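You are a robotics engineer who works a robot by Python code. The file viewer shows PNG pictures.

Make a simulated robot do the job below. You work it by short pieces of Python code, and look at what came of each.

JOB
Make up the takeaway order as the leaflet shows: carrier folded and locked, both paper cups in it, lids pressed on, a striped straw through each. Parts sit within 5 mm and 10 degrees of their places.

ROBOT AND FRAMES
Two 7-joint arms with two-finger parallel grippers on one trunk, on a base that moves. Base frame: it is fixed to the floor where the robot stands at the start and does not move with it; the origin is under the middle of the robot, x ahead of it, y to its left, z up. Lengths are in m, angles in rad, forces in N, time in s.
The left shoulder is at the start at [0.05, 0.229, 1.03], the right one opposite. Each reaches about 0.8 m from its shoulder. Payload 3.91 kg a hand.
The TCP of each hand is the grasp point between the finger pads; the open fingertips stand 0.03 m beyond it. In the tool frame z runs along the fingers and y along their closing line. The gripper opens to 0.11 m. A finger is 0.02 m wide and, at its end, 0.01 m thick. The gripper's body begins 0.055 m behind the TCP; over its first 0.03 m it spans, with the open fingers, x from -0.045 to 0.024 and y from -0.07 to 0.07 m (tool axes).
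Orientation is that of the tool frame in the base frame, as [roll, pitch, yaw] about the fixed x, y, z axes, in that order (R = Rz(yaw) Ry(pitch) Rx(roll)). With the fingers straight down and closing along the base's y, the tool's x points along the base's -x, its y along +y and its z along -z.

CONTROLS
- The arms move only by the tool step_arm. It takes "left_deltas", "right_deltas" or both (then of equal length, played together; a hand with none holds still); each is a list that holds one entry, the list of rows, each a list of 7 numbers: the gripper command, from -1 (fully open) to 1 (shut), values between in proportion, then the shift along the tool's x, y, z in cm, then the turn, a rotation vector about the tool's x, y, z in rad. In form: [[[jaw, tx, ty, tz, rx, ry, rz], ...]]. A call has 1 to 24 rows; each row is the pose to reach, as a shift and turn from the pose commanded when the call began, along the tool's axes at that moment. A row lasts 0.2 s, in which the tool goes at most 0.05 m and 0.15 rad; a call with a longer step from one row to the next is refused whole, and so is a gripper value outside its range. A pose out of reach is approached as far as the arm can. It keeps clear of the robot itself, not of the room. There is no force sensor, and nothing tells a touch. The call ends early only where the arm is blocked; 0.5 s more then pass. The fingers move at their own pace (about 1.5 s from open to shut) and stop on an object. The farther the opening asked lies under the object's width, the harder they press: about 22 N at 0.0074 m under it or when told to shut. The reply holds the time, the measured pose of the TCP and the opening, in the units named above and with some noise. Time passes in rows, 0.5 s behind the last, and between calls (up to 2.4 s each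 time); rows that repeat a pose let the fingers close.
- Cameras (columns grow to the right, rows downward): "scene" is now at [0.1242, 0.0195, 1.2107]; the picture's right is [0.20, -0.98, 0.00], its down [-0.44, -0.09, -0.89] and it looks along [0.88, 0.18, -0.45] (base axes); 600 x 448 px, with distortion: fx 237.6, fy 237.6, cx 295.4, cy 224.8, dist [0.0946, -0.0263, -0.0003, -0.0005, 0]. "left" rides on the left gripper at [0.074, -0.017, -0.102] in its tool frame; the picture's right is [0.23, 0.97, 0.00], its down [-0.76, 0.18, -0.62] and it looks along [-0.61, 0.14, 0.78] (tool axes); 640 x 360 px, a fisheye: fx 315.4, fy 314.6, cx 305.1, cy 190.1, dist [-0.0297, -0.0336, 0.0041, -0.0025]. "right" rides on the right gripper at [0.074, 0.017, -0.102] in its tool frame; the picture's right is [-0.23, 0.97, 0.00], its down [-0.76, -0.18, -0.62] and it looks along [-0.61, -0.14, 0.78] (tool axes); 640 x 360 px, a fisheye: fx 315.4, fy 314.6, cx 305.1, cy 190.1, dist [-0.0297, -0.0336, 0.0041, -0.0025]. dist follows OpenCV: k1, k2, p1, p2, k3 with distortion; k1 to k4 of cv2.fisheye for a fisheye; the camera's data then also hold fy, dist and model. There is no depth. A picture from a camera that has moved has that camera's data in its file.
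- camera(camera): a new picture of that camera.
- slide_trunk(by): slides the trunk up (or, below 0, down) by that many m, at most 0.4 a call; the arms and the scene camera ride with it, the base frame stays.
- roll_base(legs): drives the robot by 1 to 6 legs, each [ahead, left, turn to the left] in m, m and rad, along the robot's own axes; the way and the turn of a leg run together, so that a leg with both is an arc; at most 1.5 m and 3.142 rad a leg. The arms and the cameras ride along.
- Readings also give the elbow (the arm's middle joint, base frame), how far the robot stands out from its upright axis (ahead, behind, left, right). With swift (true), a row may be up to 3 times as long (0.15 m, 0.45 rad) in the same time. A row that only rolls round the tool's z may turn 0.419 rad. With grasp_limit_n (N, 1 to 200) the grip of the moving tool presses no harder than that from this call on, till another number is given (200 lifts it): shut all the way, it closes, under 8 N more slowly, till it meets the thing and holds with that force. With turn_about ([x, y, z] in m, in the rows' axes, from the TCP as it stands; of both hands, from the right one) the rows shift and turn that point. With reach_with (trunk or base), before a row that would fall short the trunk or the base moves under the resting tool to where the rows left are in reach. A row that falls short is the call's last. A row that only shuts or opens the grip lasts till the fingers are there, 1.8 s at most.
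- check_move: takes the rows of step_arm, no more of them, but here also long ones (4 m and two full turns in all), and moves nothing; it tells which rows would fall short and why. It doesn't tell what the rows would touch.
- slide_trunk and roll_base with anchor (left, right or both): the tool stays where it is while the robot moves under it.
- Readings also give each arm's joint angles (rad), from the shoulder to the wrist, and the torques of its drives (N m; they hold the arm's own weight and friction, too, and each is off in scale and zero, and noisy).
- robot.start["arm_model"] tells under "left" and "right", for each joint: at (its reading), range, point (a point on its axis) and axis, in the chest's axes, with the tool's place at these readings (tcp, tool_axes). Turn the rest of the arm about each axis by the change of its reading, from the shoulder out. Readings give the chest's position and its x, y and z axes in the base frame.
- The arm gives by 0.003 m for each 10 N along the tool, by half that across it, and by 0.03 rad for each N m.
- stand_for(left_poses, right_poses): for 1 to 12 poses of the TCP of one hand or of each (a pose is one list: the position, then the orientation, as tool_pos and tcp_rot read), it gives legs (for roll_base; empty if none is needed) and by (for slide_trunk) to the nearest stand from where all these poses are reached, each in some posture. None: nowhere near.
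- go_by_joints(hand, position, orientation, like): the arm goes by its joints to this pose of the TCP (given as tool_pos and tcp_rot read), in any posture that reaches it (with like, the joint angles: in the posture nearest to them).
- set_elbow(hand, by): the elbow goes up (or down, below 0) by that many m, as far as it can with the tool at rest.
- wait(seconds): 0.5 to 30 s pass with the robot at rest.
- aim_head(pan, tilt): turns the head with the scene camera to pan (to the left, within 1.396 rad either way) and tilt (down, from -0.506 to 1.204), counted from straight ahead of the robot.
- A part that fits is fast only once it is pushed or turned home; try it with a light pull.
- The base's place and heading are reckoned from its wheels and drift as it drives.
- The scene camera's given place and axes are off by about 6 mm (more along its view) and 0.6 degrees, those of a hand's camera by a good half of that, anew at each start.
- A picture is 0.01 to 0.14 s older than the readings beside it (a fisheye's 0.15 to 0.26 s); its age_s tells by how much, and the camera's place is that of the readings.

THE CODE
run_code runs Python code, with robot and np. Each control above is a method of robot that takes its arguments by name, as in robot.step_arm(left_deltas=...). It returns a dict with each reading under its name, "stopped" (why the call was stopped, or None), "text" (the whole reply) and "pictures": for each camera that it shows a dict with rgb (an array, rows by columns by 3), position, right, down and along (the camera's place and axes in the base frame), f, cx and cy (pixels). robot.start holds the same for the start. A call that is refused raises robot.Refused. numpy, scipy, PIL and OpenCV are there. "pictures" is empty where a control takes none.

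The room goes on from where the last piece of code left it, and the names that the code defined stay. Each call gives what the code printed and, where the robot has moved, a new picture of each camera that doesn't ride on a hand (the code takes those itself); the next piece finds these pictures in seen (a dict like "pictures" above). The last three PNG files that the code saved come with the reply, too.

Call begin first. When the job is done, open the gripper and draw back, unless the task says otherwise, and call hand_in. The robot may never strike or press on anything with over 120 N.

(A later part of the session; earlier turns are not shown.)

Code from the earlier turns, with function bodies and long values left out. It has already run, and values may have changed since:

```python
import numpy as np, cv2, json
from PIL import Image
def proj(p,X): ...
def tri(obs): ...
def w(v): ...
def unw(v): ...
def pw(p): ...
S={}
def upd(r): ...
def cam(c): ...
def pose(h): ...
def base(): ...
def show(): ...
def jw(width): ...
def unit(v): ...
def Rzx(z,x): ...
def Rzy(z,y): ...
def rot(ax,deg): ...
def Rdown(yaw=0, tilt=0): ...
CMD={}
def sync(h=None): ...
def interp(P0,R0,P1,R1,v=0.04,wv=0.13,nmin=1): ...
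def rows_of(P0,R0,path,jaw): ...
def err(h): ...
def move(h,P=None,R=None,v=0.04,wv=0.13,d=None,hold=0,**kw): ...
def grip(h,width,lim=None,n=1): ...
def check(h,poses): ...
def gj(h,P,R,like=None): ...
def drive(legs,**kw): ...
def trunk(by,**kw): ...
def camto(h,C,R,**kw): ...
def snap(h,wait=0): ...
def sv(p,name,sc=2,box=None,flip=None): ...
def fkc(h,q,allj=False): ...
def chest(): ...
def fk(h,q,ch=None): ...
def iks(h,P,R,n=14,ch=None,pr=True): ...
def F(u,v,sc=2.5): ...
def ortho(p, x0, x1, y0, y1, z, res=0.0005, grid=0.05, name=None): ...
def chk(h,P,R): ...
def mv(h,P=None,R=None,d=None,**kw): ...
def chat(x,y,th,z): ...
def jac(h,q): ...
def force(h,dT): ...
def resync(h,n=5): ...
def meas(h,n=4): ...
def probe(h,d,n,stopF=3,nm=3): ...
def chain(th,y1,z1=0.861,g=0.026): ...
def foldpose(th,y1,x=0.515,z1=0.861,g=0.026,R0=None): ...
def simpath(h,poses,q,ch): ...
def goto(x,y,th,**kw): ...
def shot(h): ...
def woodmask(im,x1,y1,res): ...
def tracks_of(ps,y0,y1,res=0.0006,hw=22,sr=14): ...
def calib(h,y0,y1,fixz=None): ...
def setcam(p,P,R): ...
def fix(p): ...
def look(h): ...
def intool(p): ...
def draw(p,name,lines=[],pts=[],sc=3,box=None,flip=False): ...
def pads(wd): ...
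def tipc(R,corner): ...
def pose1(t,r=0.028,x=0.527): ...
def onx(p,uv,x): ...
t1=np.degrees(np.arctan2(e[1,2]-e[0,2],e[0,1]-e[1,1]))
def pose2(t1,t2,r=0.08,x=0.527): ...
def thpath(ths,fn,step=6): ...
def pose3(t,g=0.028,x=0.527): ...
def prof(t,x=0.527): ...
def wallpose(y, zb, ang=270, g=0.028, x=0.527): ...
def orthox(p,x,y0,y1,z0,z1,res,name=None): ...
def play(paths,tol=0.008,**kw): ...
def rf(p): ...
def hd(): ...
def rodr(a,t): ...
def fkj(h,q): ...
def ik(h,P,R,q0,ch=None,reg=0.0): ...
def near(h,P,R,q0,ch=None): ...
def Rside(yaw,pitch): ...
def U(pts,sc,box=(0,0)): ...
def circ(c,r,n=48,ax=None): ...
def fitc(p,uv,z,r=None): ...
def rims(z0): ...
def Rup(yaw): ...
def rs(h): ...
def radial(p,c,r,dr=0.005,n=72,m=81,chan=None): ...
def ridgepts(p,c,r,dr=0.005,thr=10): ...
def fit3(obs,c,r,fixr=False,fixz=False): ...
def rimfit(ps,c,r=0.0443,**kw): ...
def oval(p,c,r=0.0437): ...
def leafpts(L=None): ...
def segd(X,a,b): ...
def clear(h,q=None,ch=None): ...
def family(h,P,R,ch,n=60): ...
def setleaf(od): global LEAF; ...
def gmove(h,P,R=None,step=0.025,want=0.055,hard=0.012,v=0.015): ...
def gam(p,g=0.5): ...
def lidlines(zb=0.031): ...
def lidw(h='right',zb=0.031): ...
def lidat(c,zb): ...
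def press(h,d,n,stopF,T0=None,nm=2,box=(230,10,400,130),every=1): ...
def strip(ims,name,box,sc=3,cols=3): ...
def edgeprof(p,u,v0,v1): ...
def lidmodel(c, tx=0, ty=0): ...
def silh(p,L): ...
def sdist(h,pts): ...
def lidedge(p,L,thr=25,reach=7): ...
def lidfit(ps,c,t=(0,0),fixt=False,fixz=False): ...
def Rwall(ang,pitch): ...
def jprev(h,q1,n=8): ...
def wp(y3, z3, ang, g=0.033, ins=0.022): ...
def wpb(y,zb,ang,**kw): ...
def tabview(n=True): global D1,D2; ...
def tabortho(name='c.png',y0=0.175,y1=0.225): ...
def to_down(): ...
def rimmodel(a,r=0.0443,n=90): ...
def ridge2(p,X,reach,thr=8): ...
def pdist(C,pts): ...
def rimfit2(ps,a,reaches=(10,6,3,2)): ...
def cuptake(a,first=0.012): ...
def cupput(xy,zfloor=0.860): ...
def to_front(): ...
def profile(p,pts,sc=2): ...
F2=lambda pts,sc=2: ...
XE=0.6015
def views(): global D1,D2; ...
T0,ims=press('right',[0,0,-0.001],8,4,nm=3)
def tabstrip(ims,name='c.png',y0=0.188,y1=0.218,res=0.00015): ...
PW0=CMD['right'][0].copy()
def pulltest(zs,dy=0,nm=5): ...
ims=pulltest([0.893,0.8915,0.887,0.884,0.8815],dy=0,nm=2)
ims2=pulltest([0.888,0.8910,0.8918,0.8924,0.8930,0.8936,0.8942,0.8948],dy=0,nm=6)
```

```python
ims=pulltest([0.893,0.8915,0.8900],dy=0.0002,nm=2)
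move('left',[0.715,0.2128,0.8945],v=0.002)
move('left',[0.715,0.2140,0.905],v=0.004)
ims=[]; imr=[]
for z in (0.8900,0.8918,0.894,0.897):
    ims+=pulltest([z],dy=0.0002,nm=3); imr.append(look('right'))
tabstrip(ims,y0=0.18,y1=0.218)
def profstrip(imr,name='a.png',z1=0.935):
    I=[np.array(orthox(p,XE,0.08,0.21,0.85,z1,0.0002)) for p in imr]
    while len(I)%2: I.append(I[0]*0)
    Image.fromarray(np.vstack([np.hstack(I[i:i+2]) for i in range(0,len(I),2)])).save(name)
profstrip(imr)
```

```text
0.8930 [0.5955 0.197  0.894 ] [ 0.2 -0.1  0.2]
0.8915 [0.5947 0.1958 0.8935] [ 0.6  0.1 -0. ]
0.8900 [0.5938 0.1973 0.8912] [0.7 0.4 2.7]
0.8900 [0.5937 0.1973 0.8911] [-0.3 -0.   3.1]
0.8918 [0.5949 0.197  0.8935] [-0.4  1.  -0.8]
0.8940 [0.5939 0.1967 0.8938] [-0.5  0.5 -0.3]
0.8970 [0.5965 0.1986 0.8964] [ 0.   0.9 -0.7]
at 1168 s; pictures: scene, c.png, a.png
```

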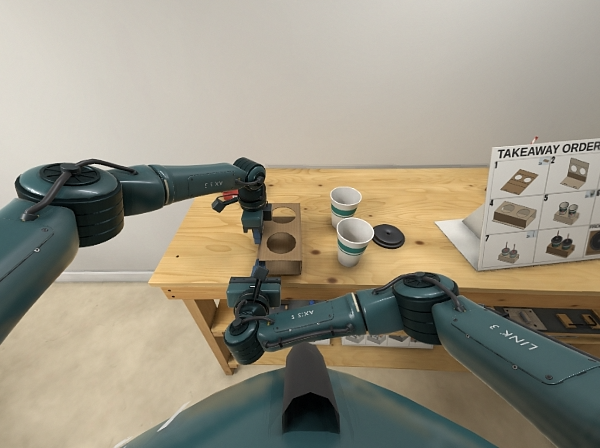

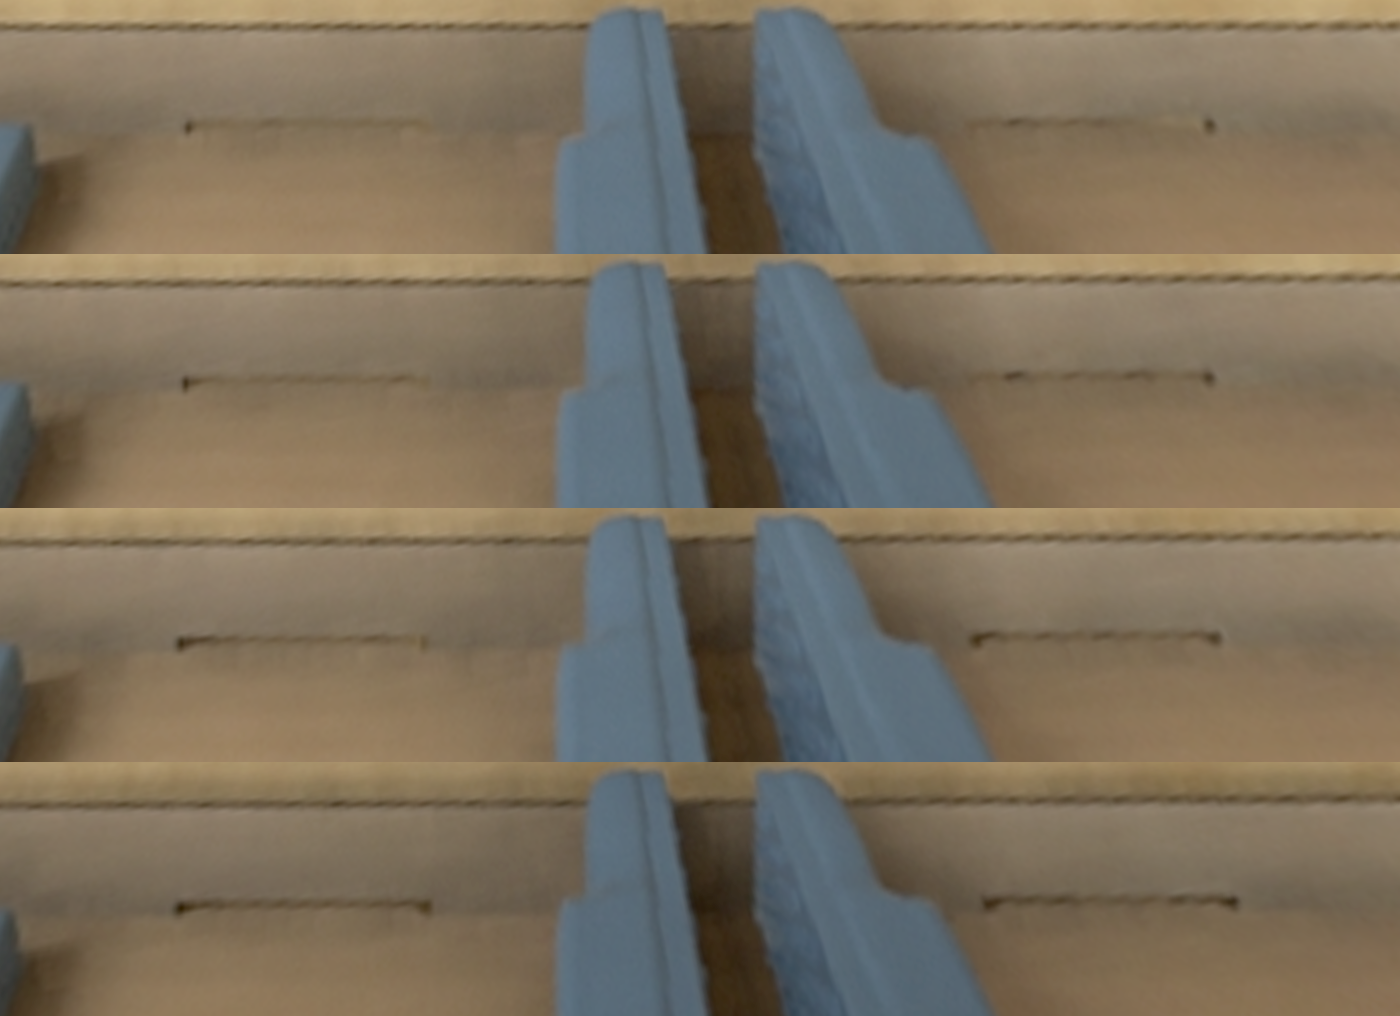

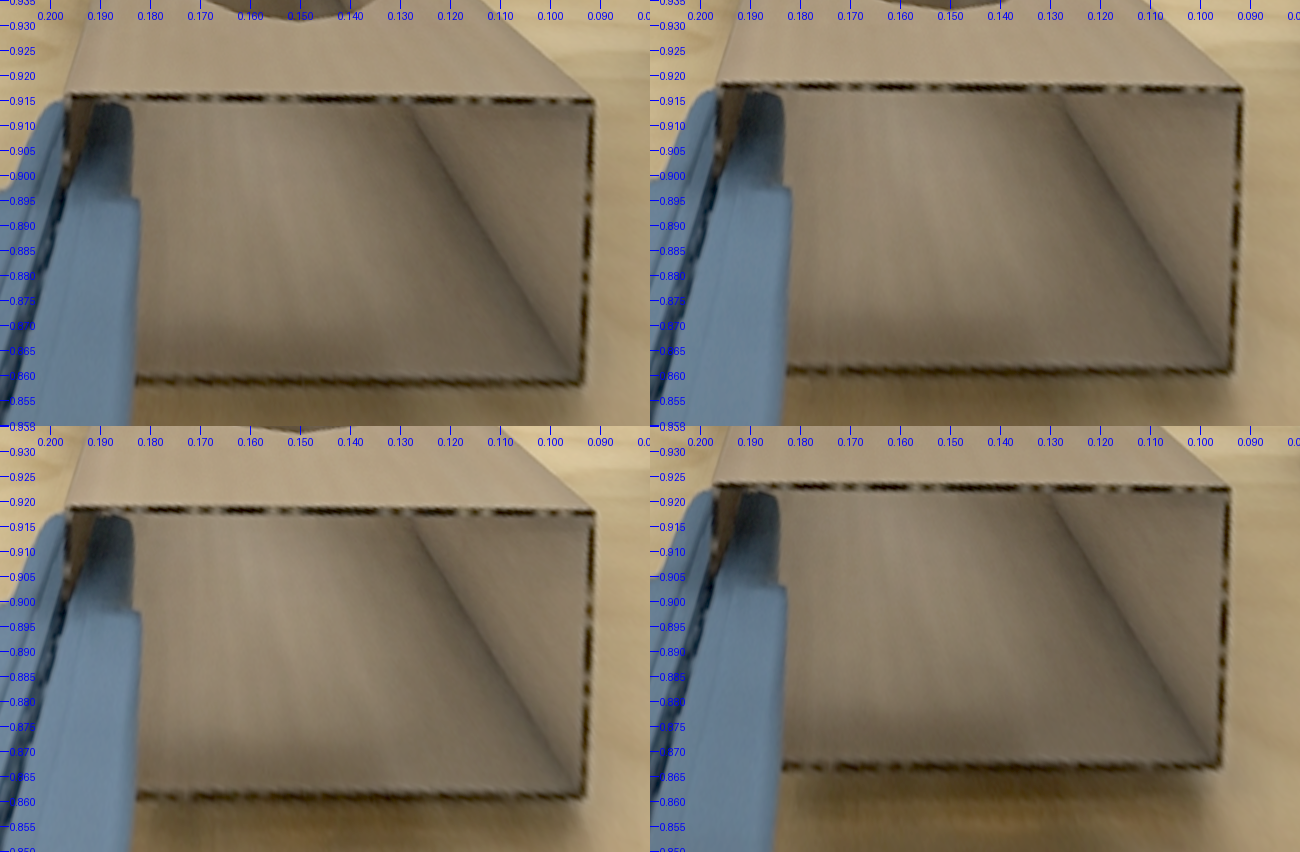

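```python
move('left',[0.715,0.2135,0.912],v=0.004)
move('right',[PW0[0],PW0[1]+0.0002,0.904],v=0.002)
move('left',[0.715,0.2135,0.9055],v=0.002)
_,_,TL=meas('left',8); TR=meas('right',6)[2]
ims=[]; imr=[]
for i in range(8):
    move('left',d=[0,0,-0.0007],v=0.001)
    Ts=[]
    for j in range(6): upd(robot.wait(seconds=0.5)); Ts.append((S['left_joint torques'],S['right_joint torques']))
    Ts=np.mean(Ts,0); print(CMD['left'][0][2].round(4),pose('left')[0][2].round(4),np.round(force('left',Ts[0]-TL),1),np.round(force('right',Ts[1]-TR),1))
    ims.append(look('left')); imr.append(look('right'))
strip(ims,'c.png',(100,125,500,215),sc=2,cols=2)
profstrip([imr[0],imr[3],imr[5],imr[7]],z1=0.94)
```

```text
0.9048 0.9043 [-0.1  0.1  0.1] [-0.4 -0.1 -0.1]
0.9041 0.9036 [-0.  -0.   0.1] [ 0.4  0.3 -0.4]
0.9034 0.9036 [-0.1  0.1  0.3] [-0.3 -0.2 -0.1]
0.9027 0.9016 [ 0.1  0.1 -0. ] [-0.5 -0.2 -0.1]
0.902 0.9016 [-0.1  0.1  0.2] [ 0.6  0.2 -0.2]
0.9013 0.9016 [-0.3  0.1  0.4] [ 0.1  0.  -0. ]
0.9006 0.9 [-0.   0.1  0.1] [-0.2 -0.3  0. ]
0.8999 0.899 [-0.1  0.1  0.1] [-0.5 -0.4  0.2]
at 1214 s; pictures: scene, c.png, a.png
```

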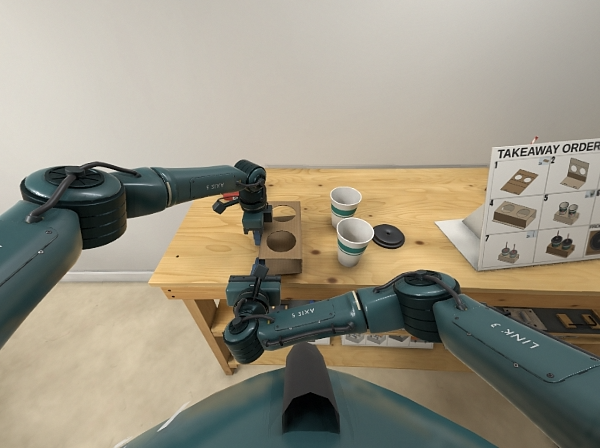

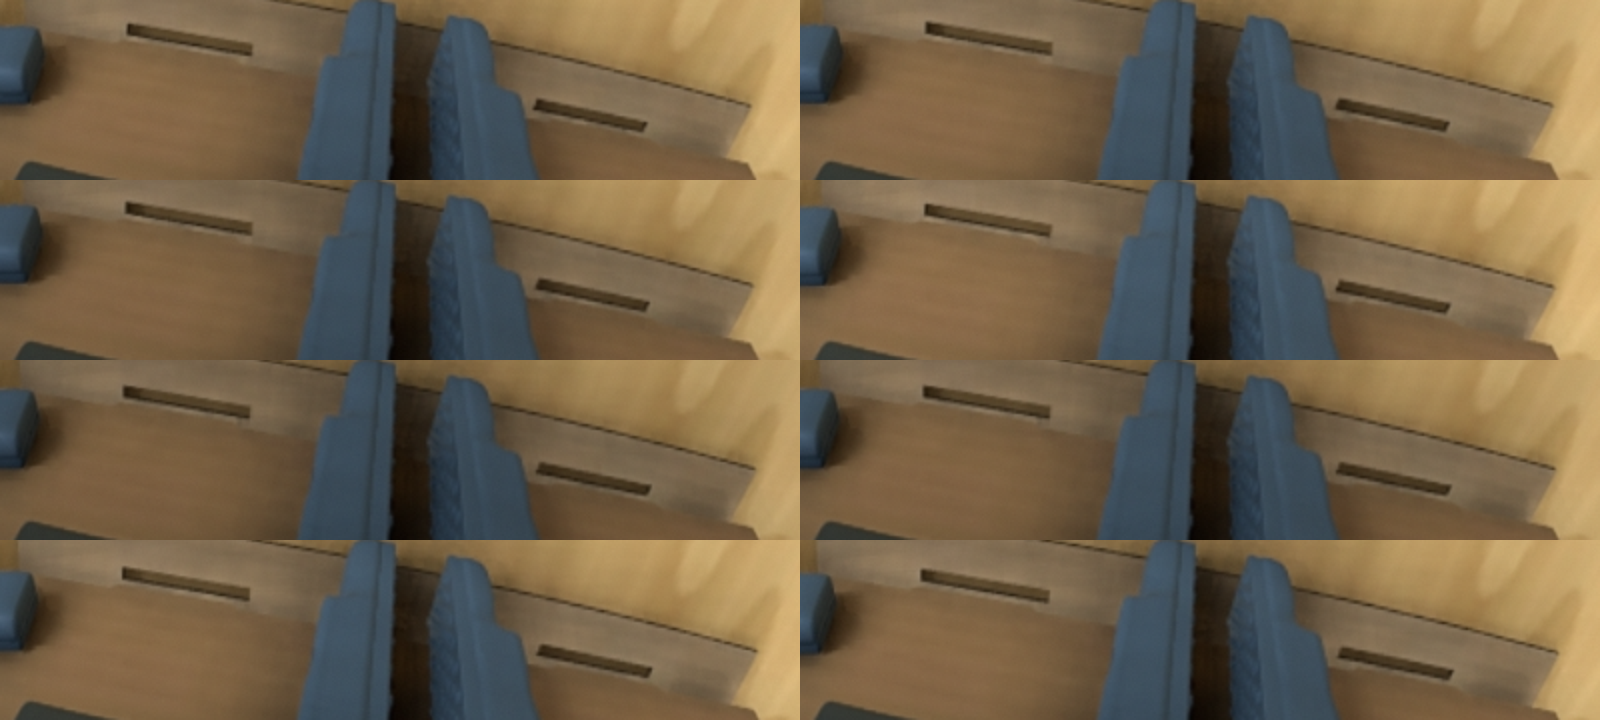

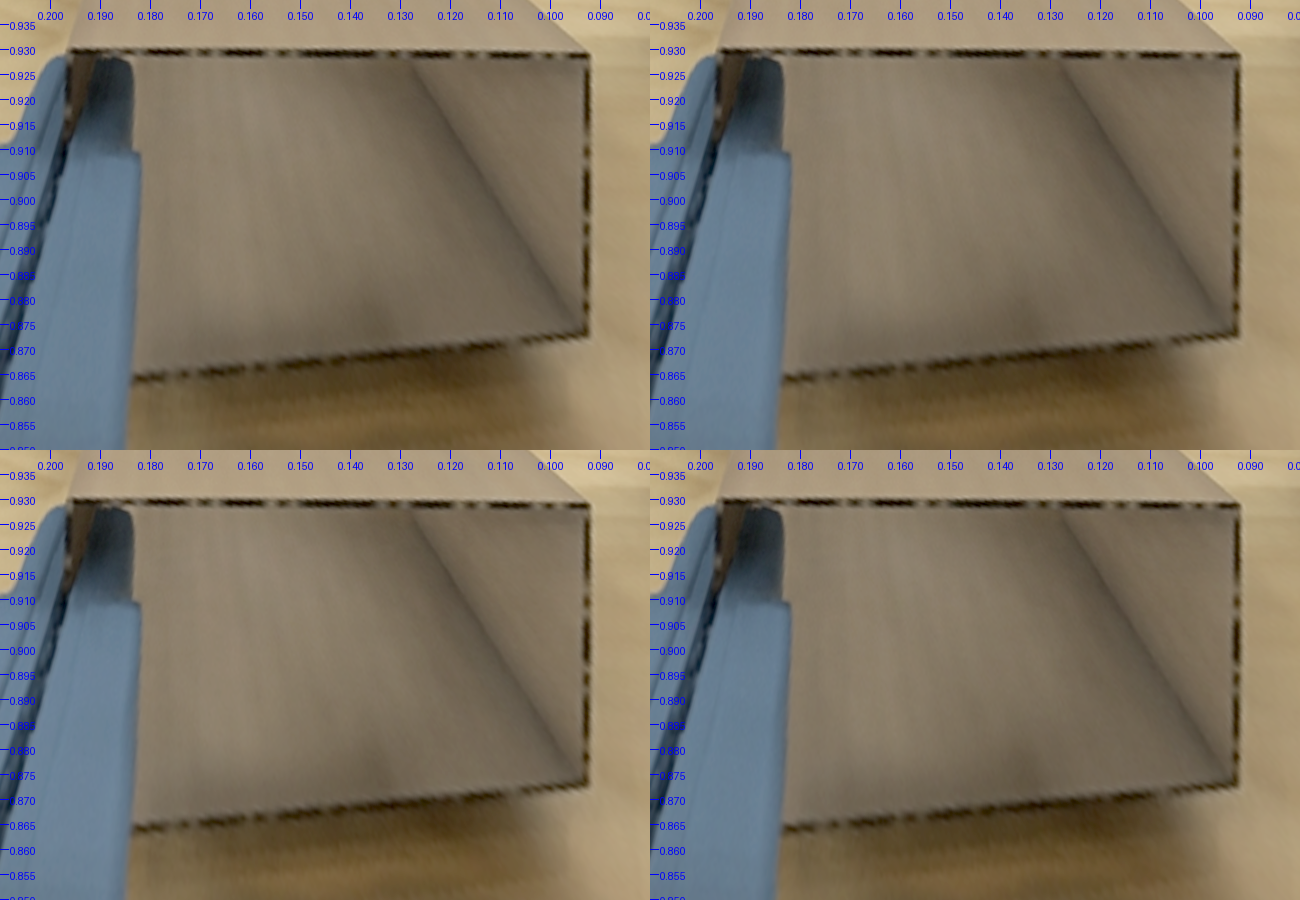

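```python
print('t1',t1)
move('left',[0.715,0.2140,0.905],v=0.004)
move('right',[PW0[0],PW0[1],0.8955],v=0.002)
upd(robot.wait(seconds=0.5)); views()
```

```text
t1 80.5478840841727
[0.5946 0.1962 0.8957] [0.5945 0.1974 0.8955] [0.7154 0.2122 0.9043] [0.715 0.214 0.905]
at 1217 s; pictures: scene, a.png, b.png, c.png
```

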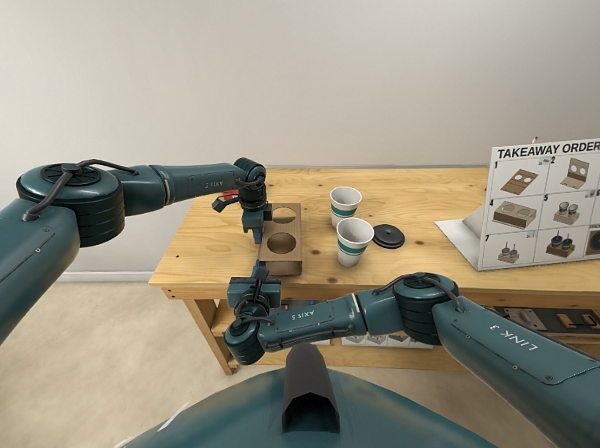

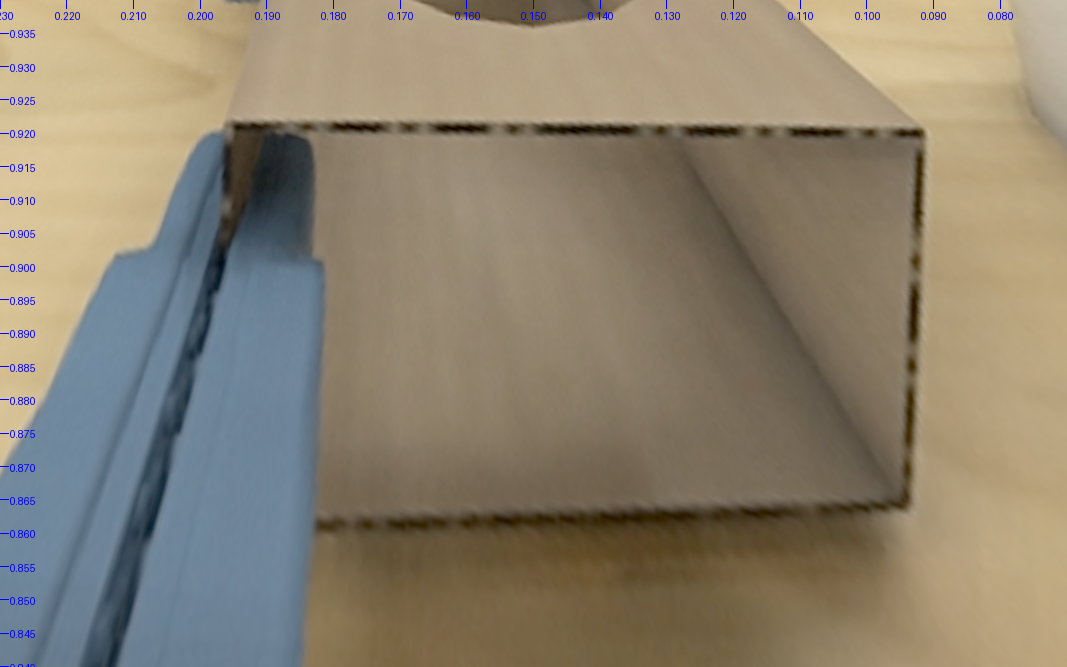

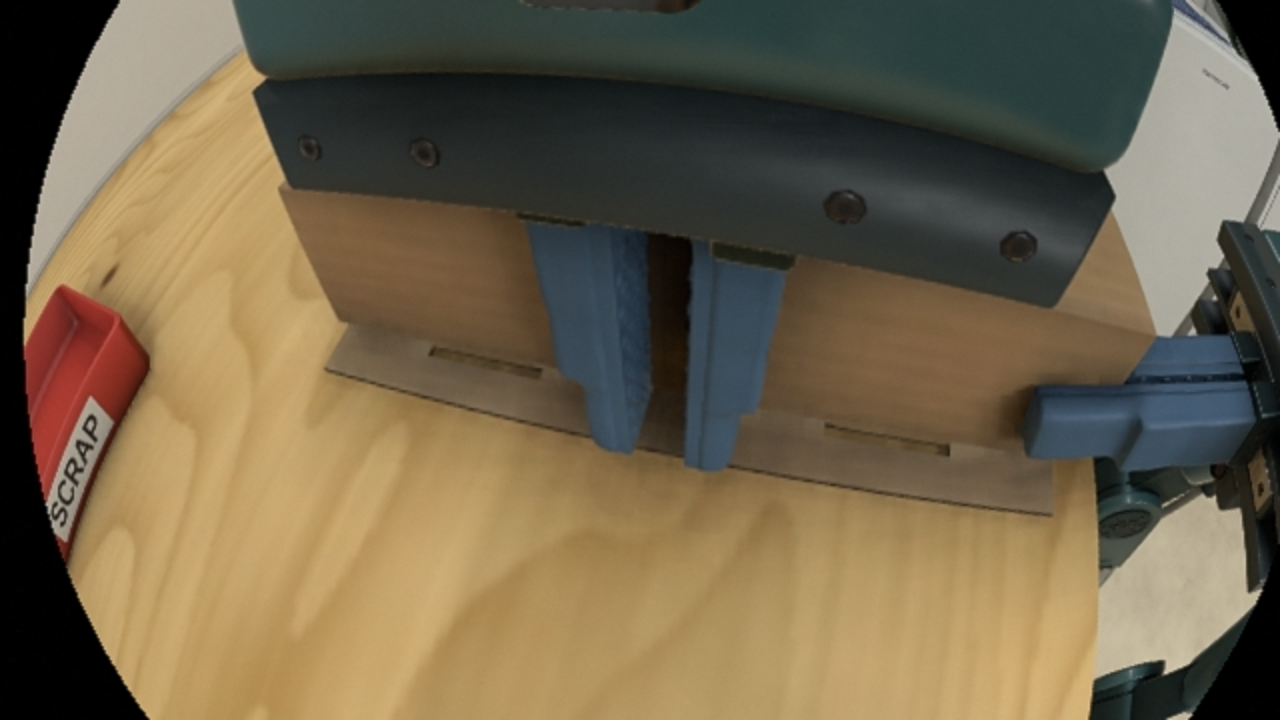

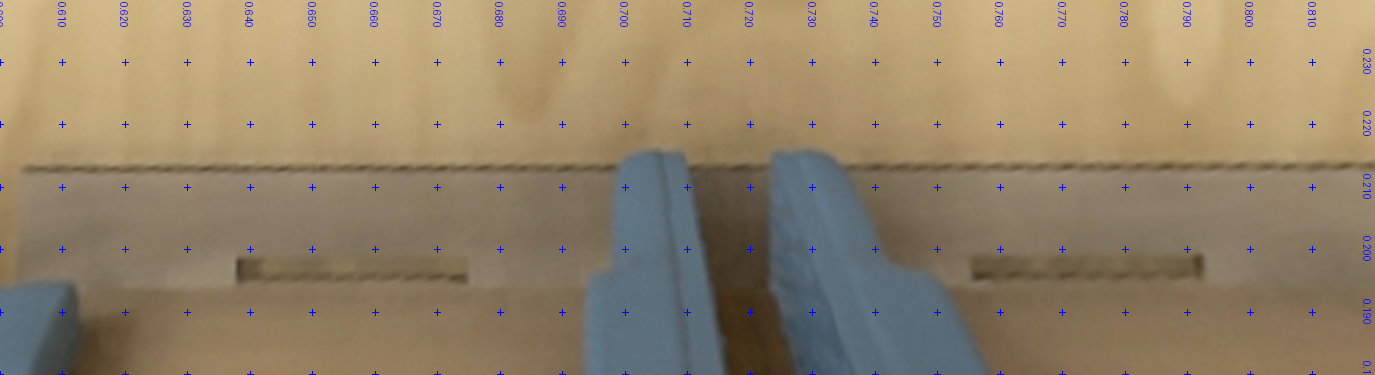

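```python
ims=pulltest([0.893,0.8912],dy=0,nm=2)
move('left',d=[0,0.012,0.0],v=0.006)
move('left',d=[0,0,0.06],v=0.015)
grip('left',0.108)
move('left',[0.715,0.2015,0.965],v=0.01)
move('left',[0.715,0.2015,0.951],v=0.004)
TL,imr=press('left',[0,0,-0.002],9,24,nm=2)
views()
```

```text
0.8930 [0.5955 0.1958 0.8926] [ 0.   0.3 -0.2]
0.8912 [0.5962 0.196  0.893 ] [-0.7 -0.8  1.2]
left width 0.108
0 cmd [0.715  0.2015 0.949 ] meas [0.7144 0.2004 0.9499] fk [0.7146 0.2008 0.9495] F [-0.2  0.4  3. ] chest 1.2226
1 cmd [0.715  0.2015 0.947 ] meas [0.7144 0.2004 0.9499] fk [0.7146 0.1993 0.9501] F [0.1 0.5 5.5] chest 1.2226
2 cmd [0.715  0.2015 0.945 ] meas [0.7144 0.2002 0.9498] fk [0.7151 0.202  0.9485] F [-0.9  0.7  9.1] chest 1.2218
3 cmd [0.715  0.2015 0.943 ] meas [0.7145 0.2003 0.9498] fk [0.7154 0.2023 0.9491] F [-1.3 -0.3 12.3] chest 1.2219
4 cmd [0.715  0.2015 0.941 ] meas [0.7144 0.2    0.9497] fk [0.7157 0.2019 0.949 ] F [-3.   1.7 16.3] chest 1.2219
5 cmd [0.715  0.2015 0.939 ] meas [0.7145 0.2001 0.9497] fk [0.7154 0.2008 0.9492] F [-3.1  0.6 19.4] chest 1.2215
6 cmd [0.715  0.2015 0.937 ] meas [0.7145 0.2001 0.9496] fk [0.7148 0.2005 0.9485] F [-4.1  1.  23.4] chest 1.2215
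7 cmd [0.715  0.2015 0.935 ] meas [0.7144 0.1999 0.9496] fk [0.7152 0.2012 0.9482] F [-5.1  1.8 27. ] chest 1.2214
[0.5952 0.1956 0.8921] [0.5945 0.1974 0.8912] [0.7152 0.1996 0.9496] [0.715  0.2015 0.935 ]
at 1246 s; pictures: scene, a.png, b.png, c.png
```

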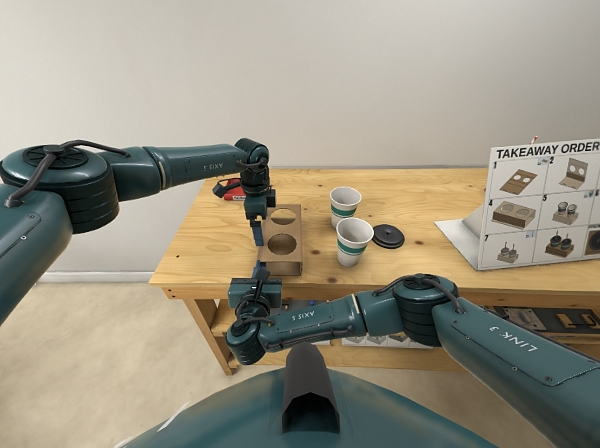

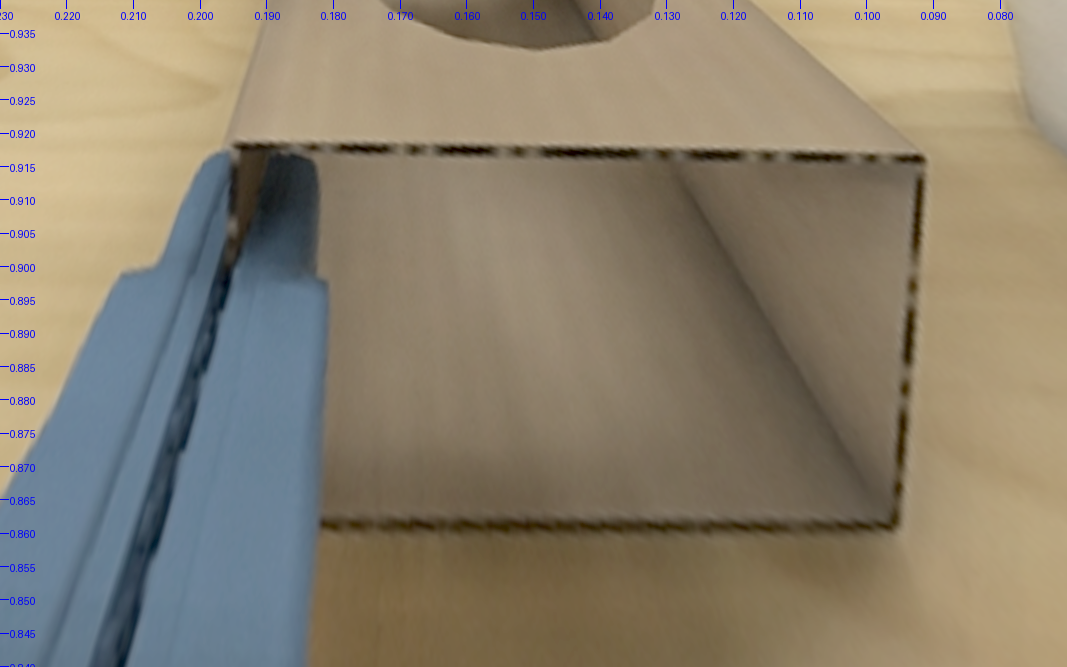

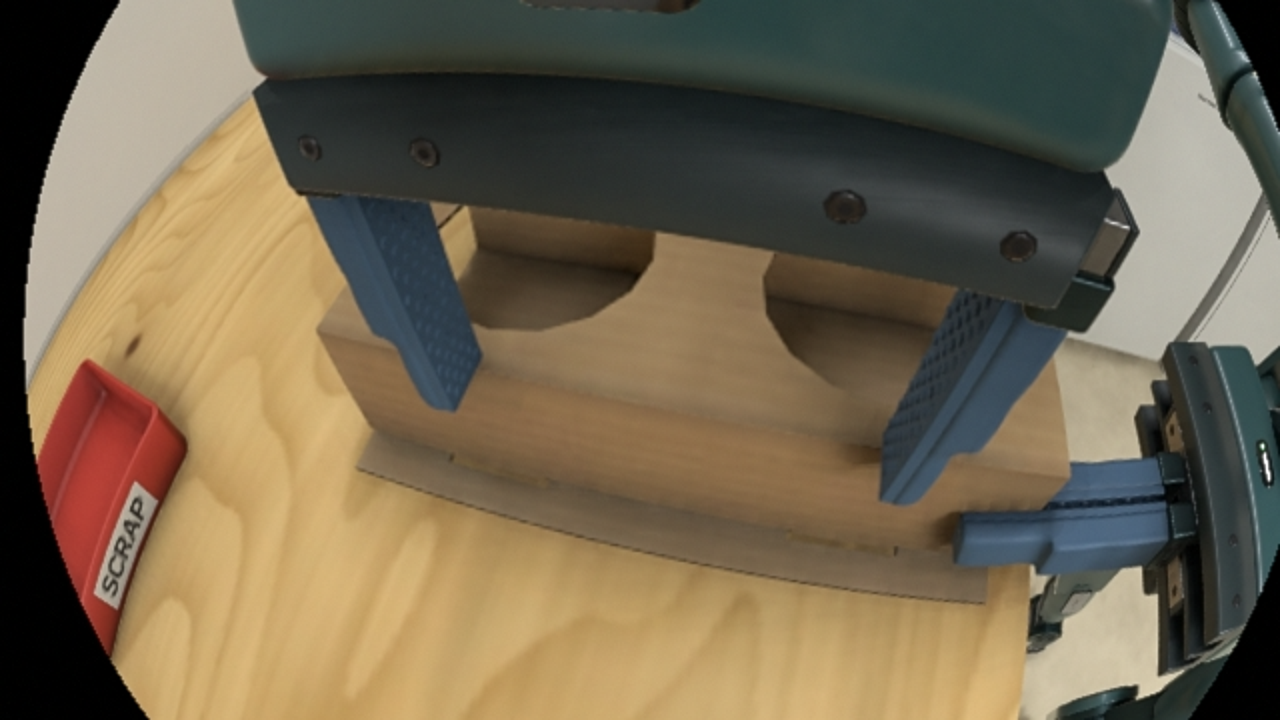

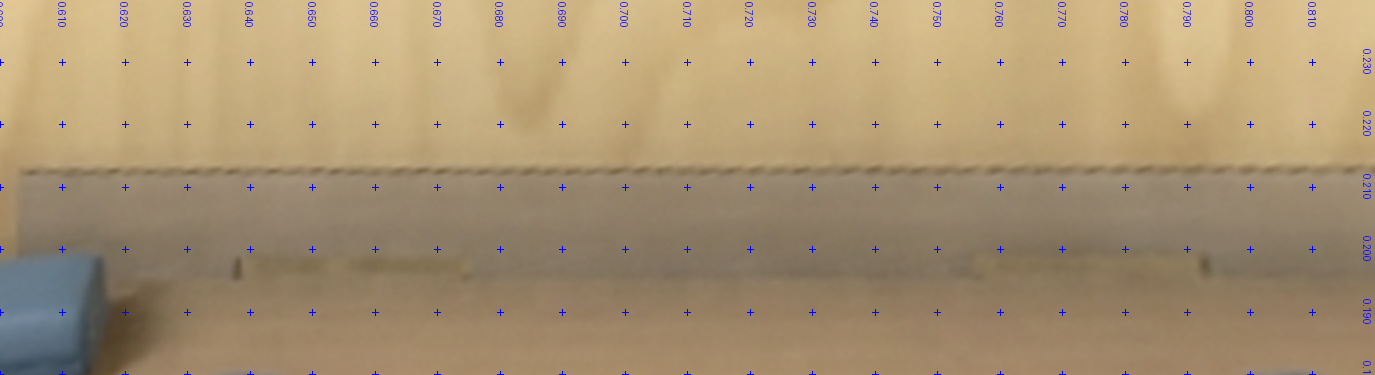

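```python
def left_off_top(y=0.2015):
    move('left',[0.715,y,0.953],v=0.003,tol=0.025); move('left',[0.715,y+0.025,0.965],v=0.012)
def pin(y):
    grip('left',0.012)
    move('left',[0.715,y+0.008,0.93],v=0.012); move('left',[0.715,y+0.001,0.905],v=0.008); move('left',[0.715,y,0.894],v=0.004)
    move('left',[0.715,y,0.8885],v=0.0015)
left_off_top()
move('right',[PW0[0],PW0[1],0.8952],v=0.002)
pin(0.2135)
upd(robot.wait(seconds=0.5)); views()
```

```text
left width 0.0278
[0.5945 0.197  0.8961] [0.5945 0.1974 0.8952] [0.715  0.2125 0.8918] [0.715  0.2135 0.8885]
at 1261 s; pictures: scene, a.png, b.png, c.png
```

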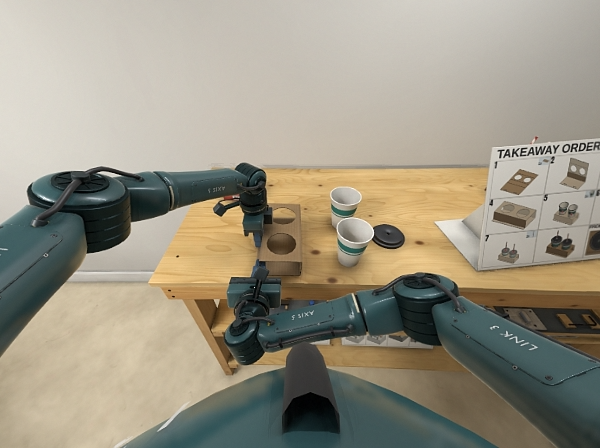

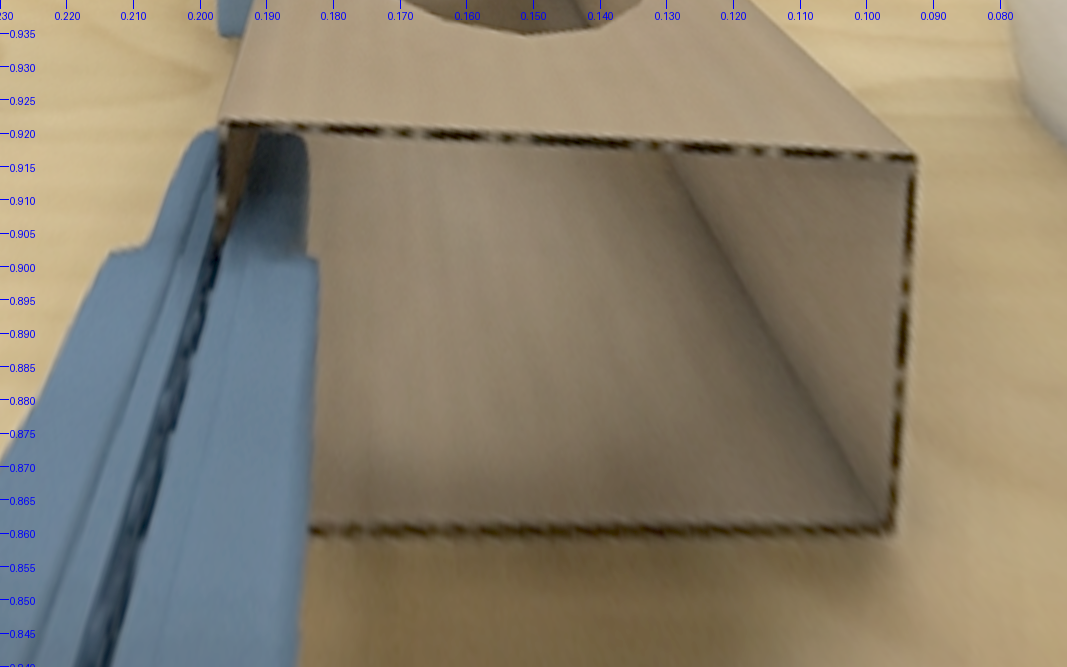

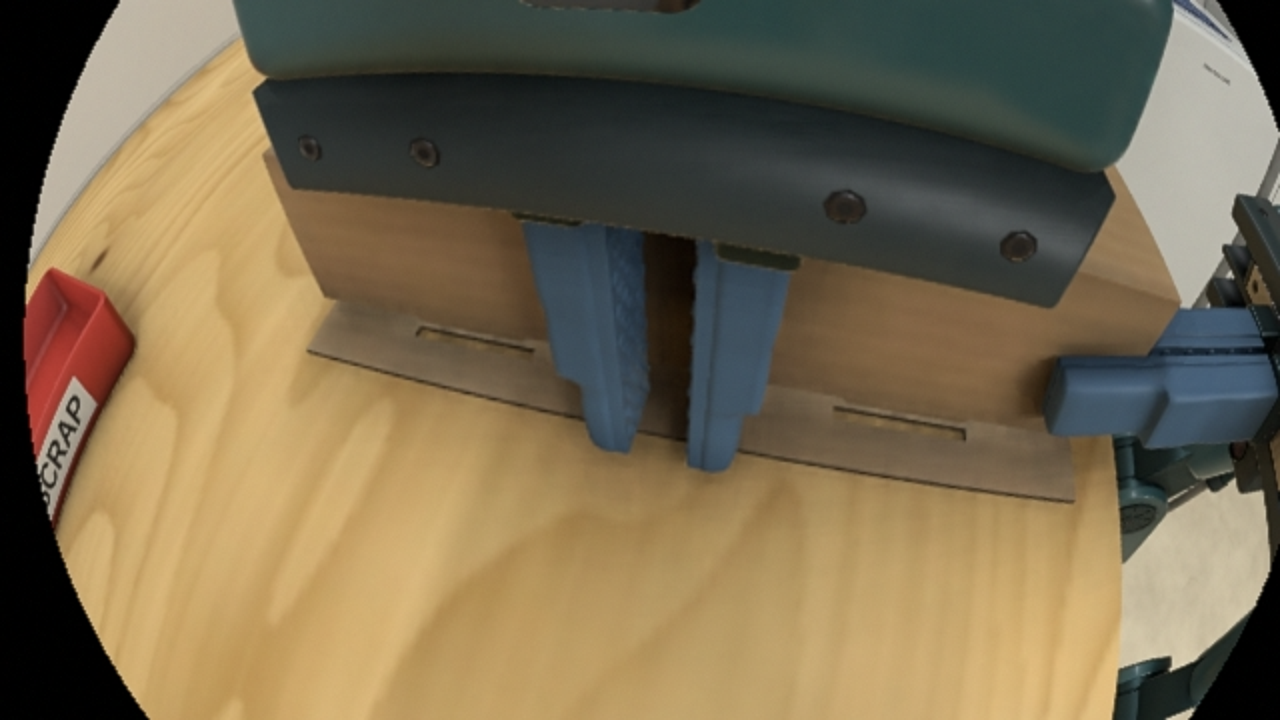

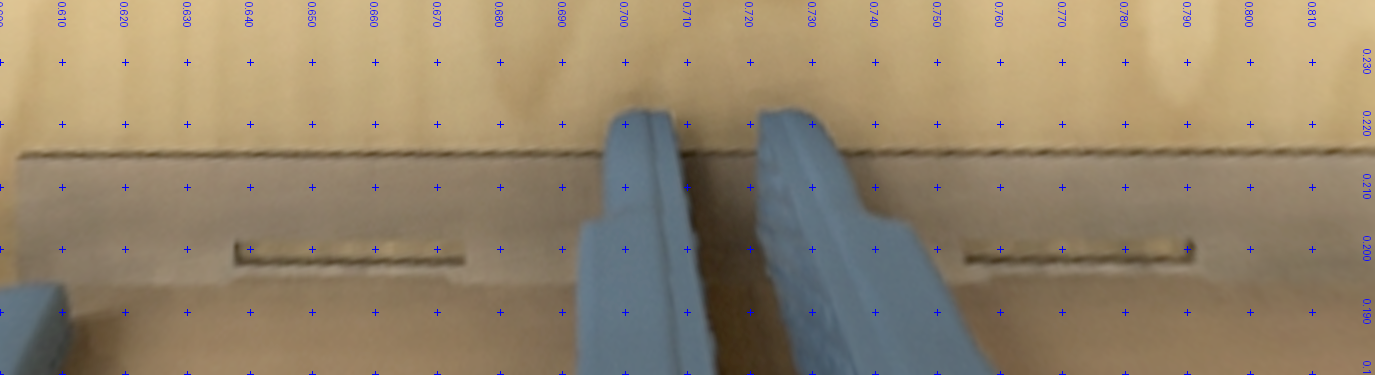

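```python
PW0=PW0+[0,0.0025,0]
ims=pulltest([0.8945,0.893,0.8915,0.890],dy=0,nm=2)
tabstrip(ims,y0=0.19,y1=0.22)
D1=look('right'); orthox(D1,XE,0.07,0.23,0.84,0.94,0.00015,'a.png');
```

```text
0.8945 [0.5948 0.1995 0.8961] [ 1.7  1.1 -1.3]
0.8930 [0.5952 0.1988 0.8944] [ 1.2  0.9 -0.3]
0.8915 [0.5947 0.1991 0.8928] [ 0.4 -0.3 -0.4]
0.8900 [0.5944 0.1984 0.8913] [ 1.1 -0.1  2.3]
at 1271 s; pictures: scene, c.png, a.png
```

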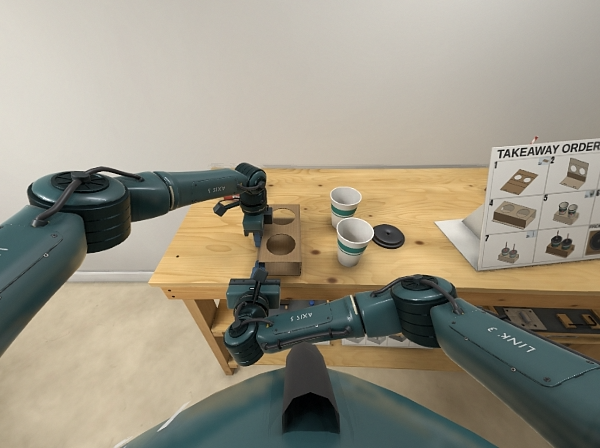

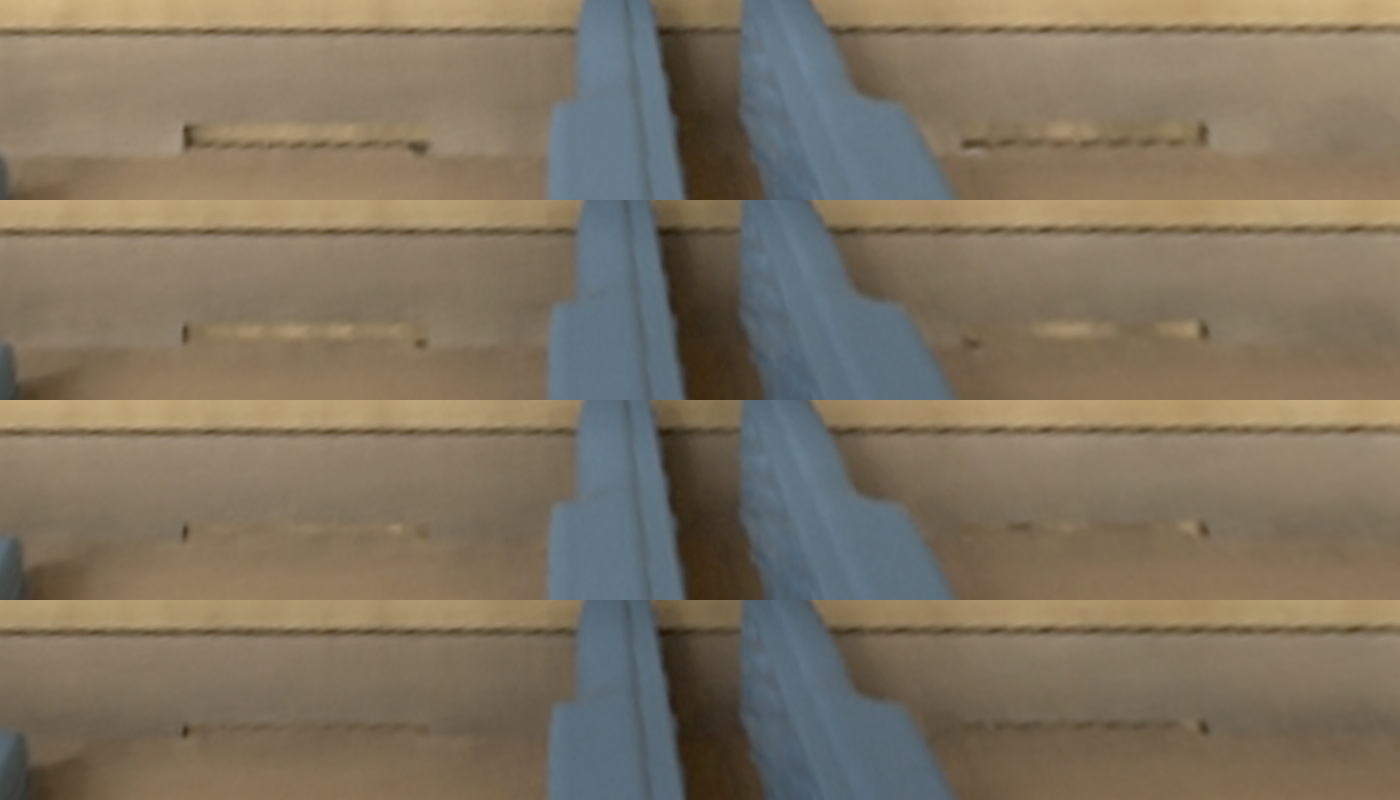

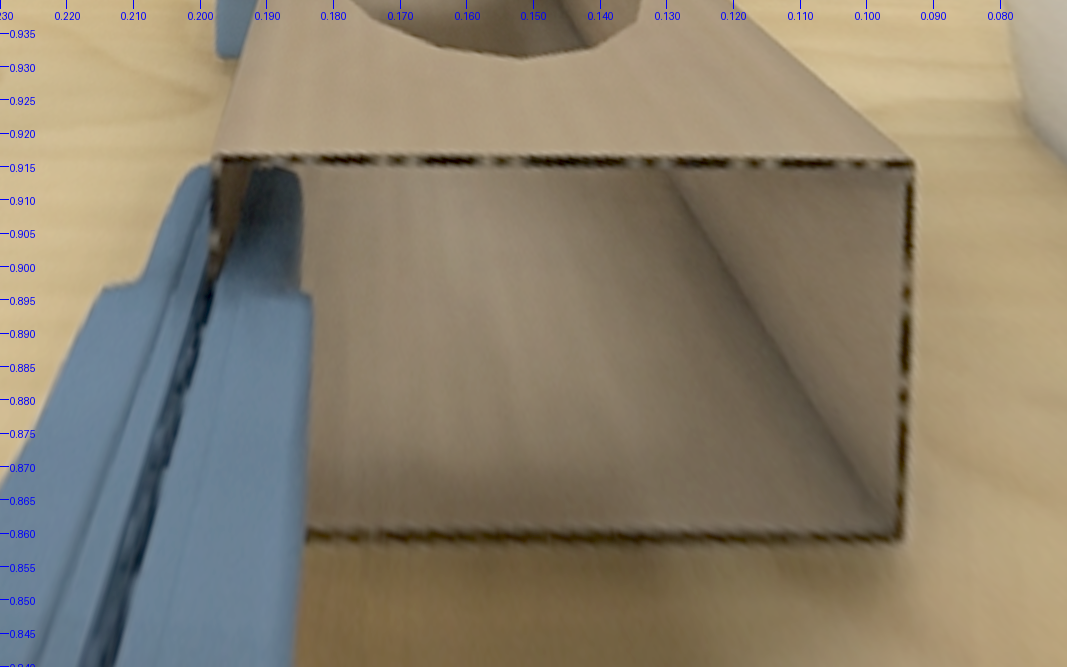

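```python
def unpin():
    y=CMD['left'][0][1]
    move('left',[0.715,y,0.895],v=0.002); move('left',[0.715,y+0.001,0.905],v=0.005); move('left',[0.715,y+0.014,0.93],v=0.012); move('left',[0.715,y+0.014,0.965],v=0.015)
unpin()
grip('left',0.108)
move('left',[0.715,0.2030,0.965],v=0.01)
move('left',[0.715,0.2030,0.951],v=0.004)
TL=meas('left',3)[2]
move('left',[0.715,0.2030,0.9455],v=0.0015)
print(force('left',meas('left',2)[2]-TL),pose('left')[0])
grip('right',0.02)
move('right',d=[-0.045,0,0.004],v=0.015)
move('left',[0.715,0.2030,0.934],v=0.0015,tol=0.025,hold=5)
print(force('left',meas('left',2)[2]-TL),pose('left')[0])
ra=look('right')
move('left',[0.715,0.2030,0.953],v=0.002,tol=0.025)
move('left',[0.715,0.225,0.975],v=0.01)
upd(robot.wait(seconds=3))
views(); profstrip([ra,D1],name='b.png')
```

```text
left width 0.1084
[-0.6931  0.5983  7.3372] [0.7152 0.203  0.9493]
right width 0.0198
[-3.8698  3.0271 27.3652] [0.7155 0.2029 0.9489]
[0.5497 0.1986 0.894 ] [0.5495 0.1999 0.894 ] [0.7155 0.2247 0.9737] [0.715 0.225 0.975]
at 1297 s; pictures: scene, a.png, c.png, b.png
```

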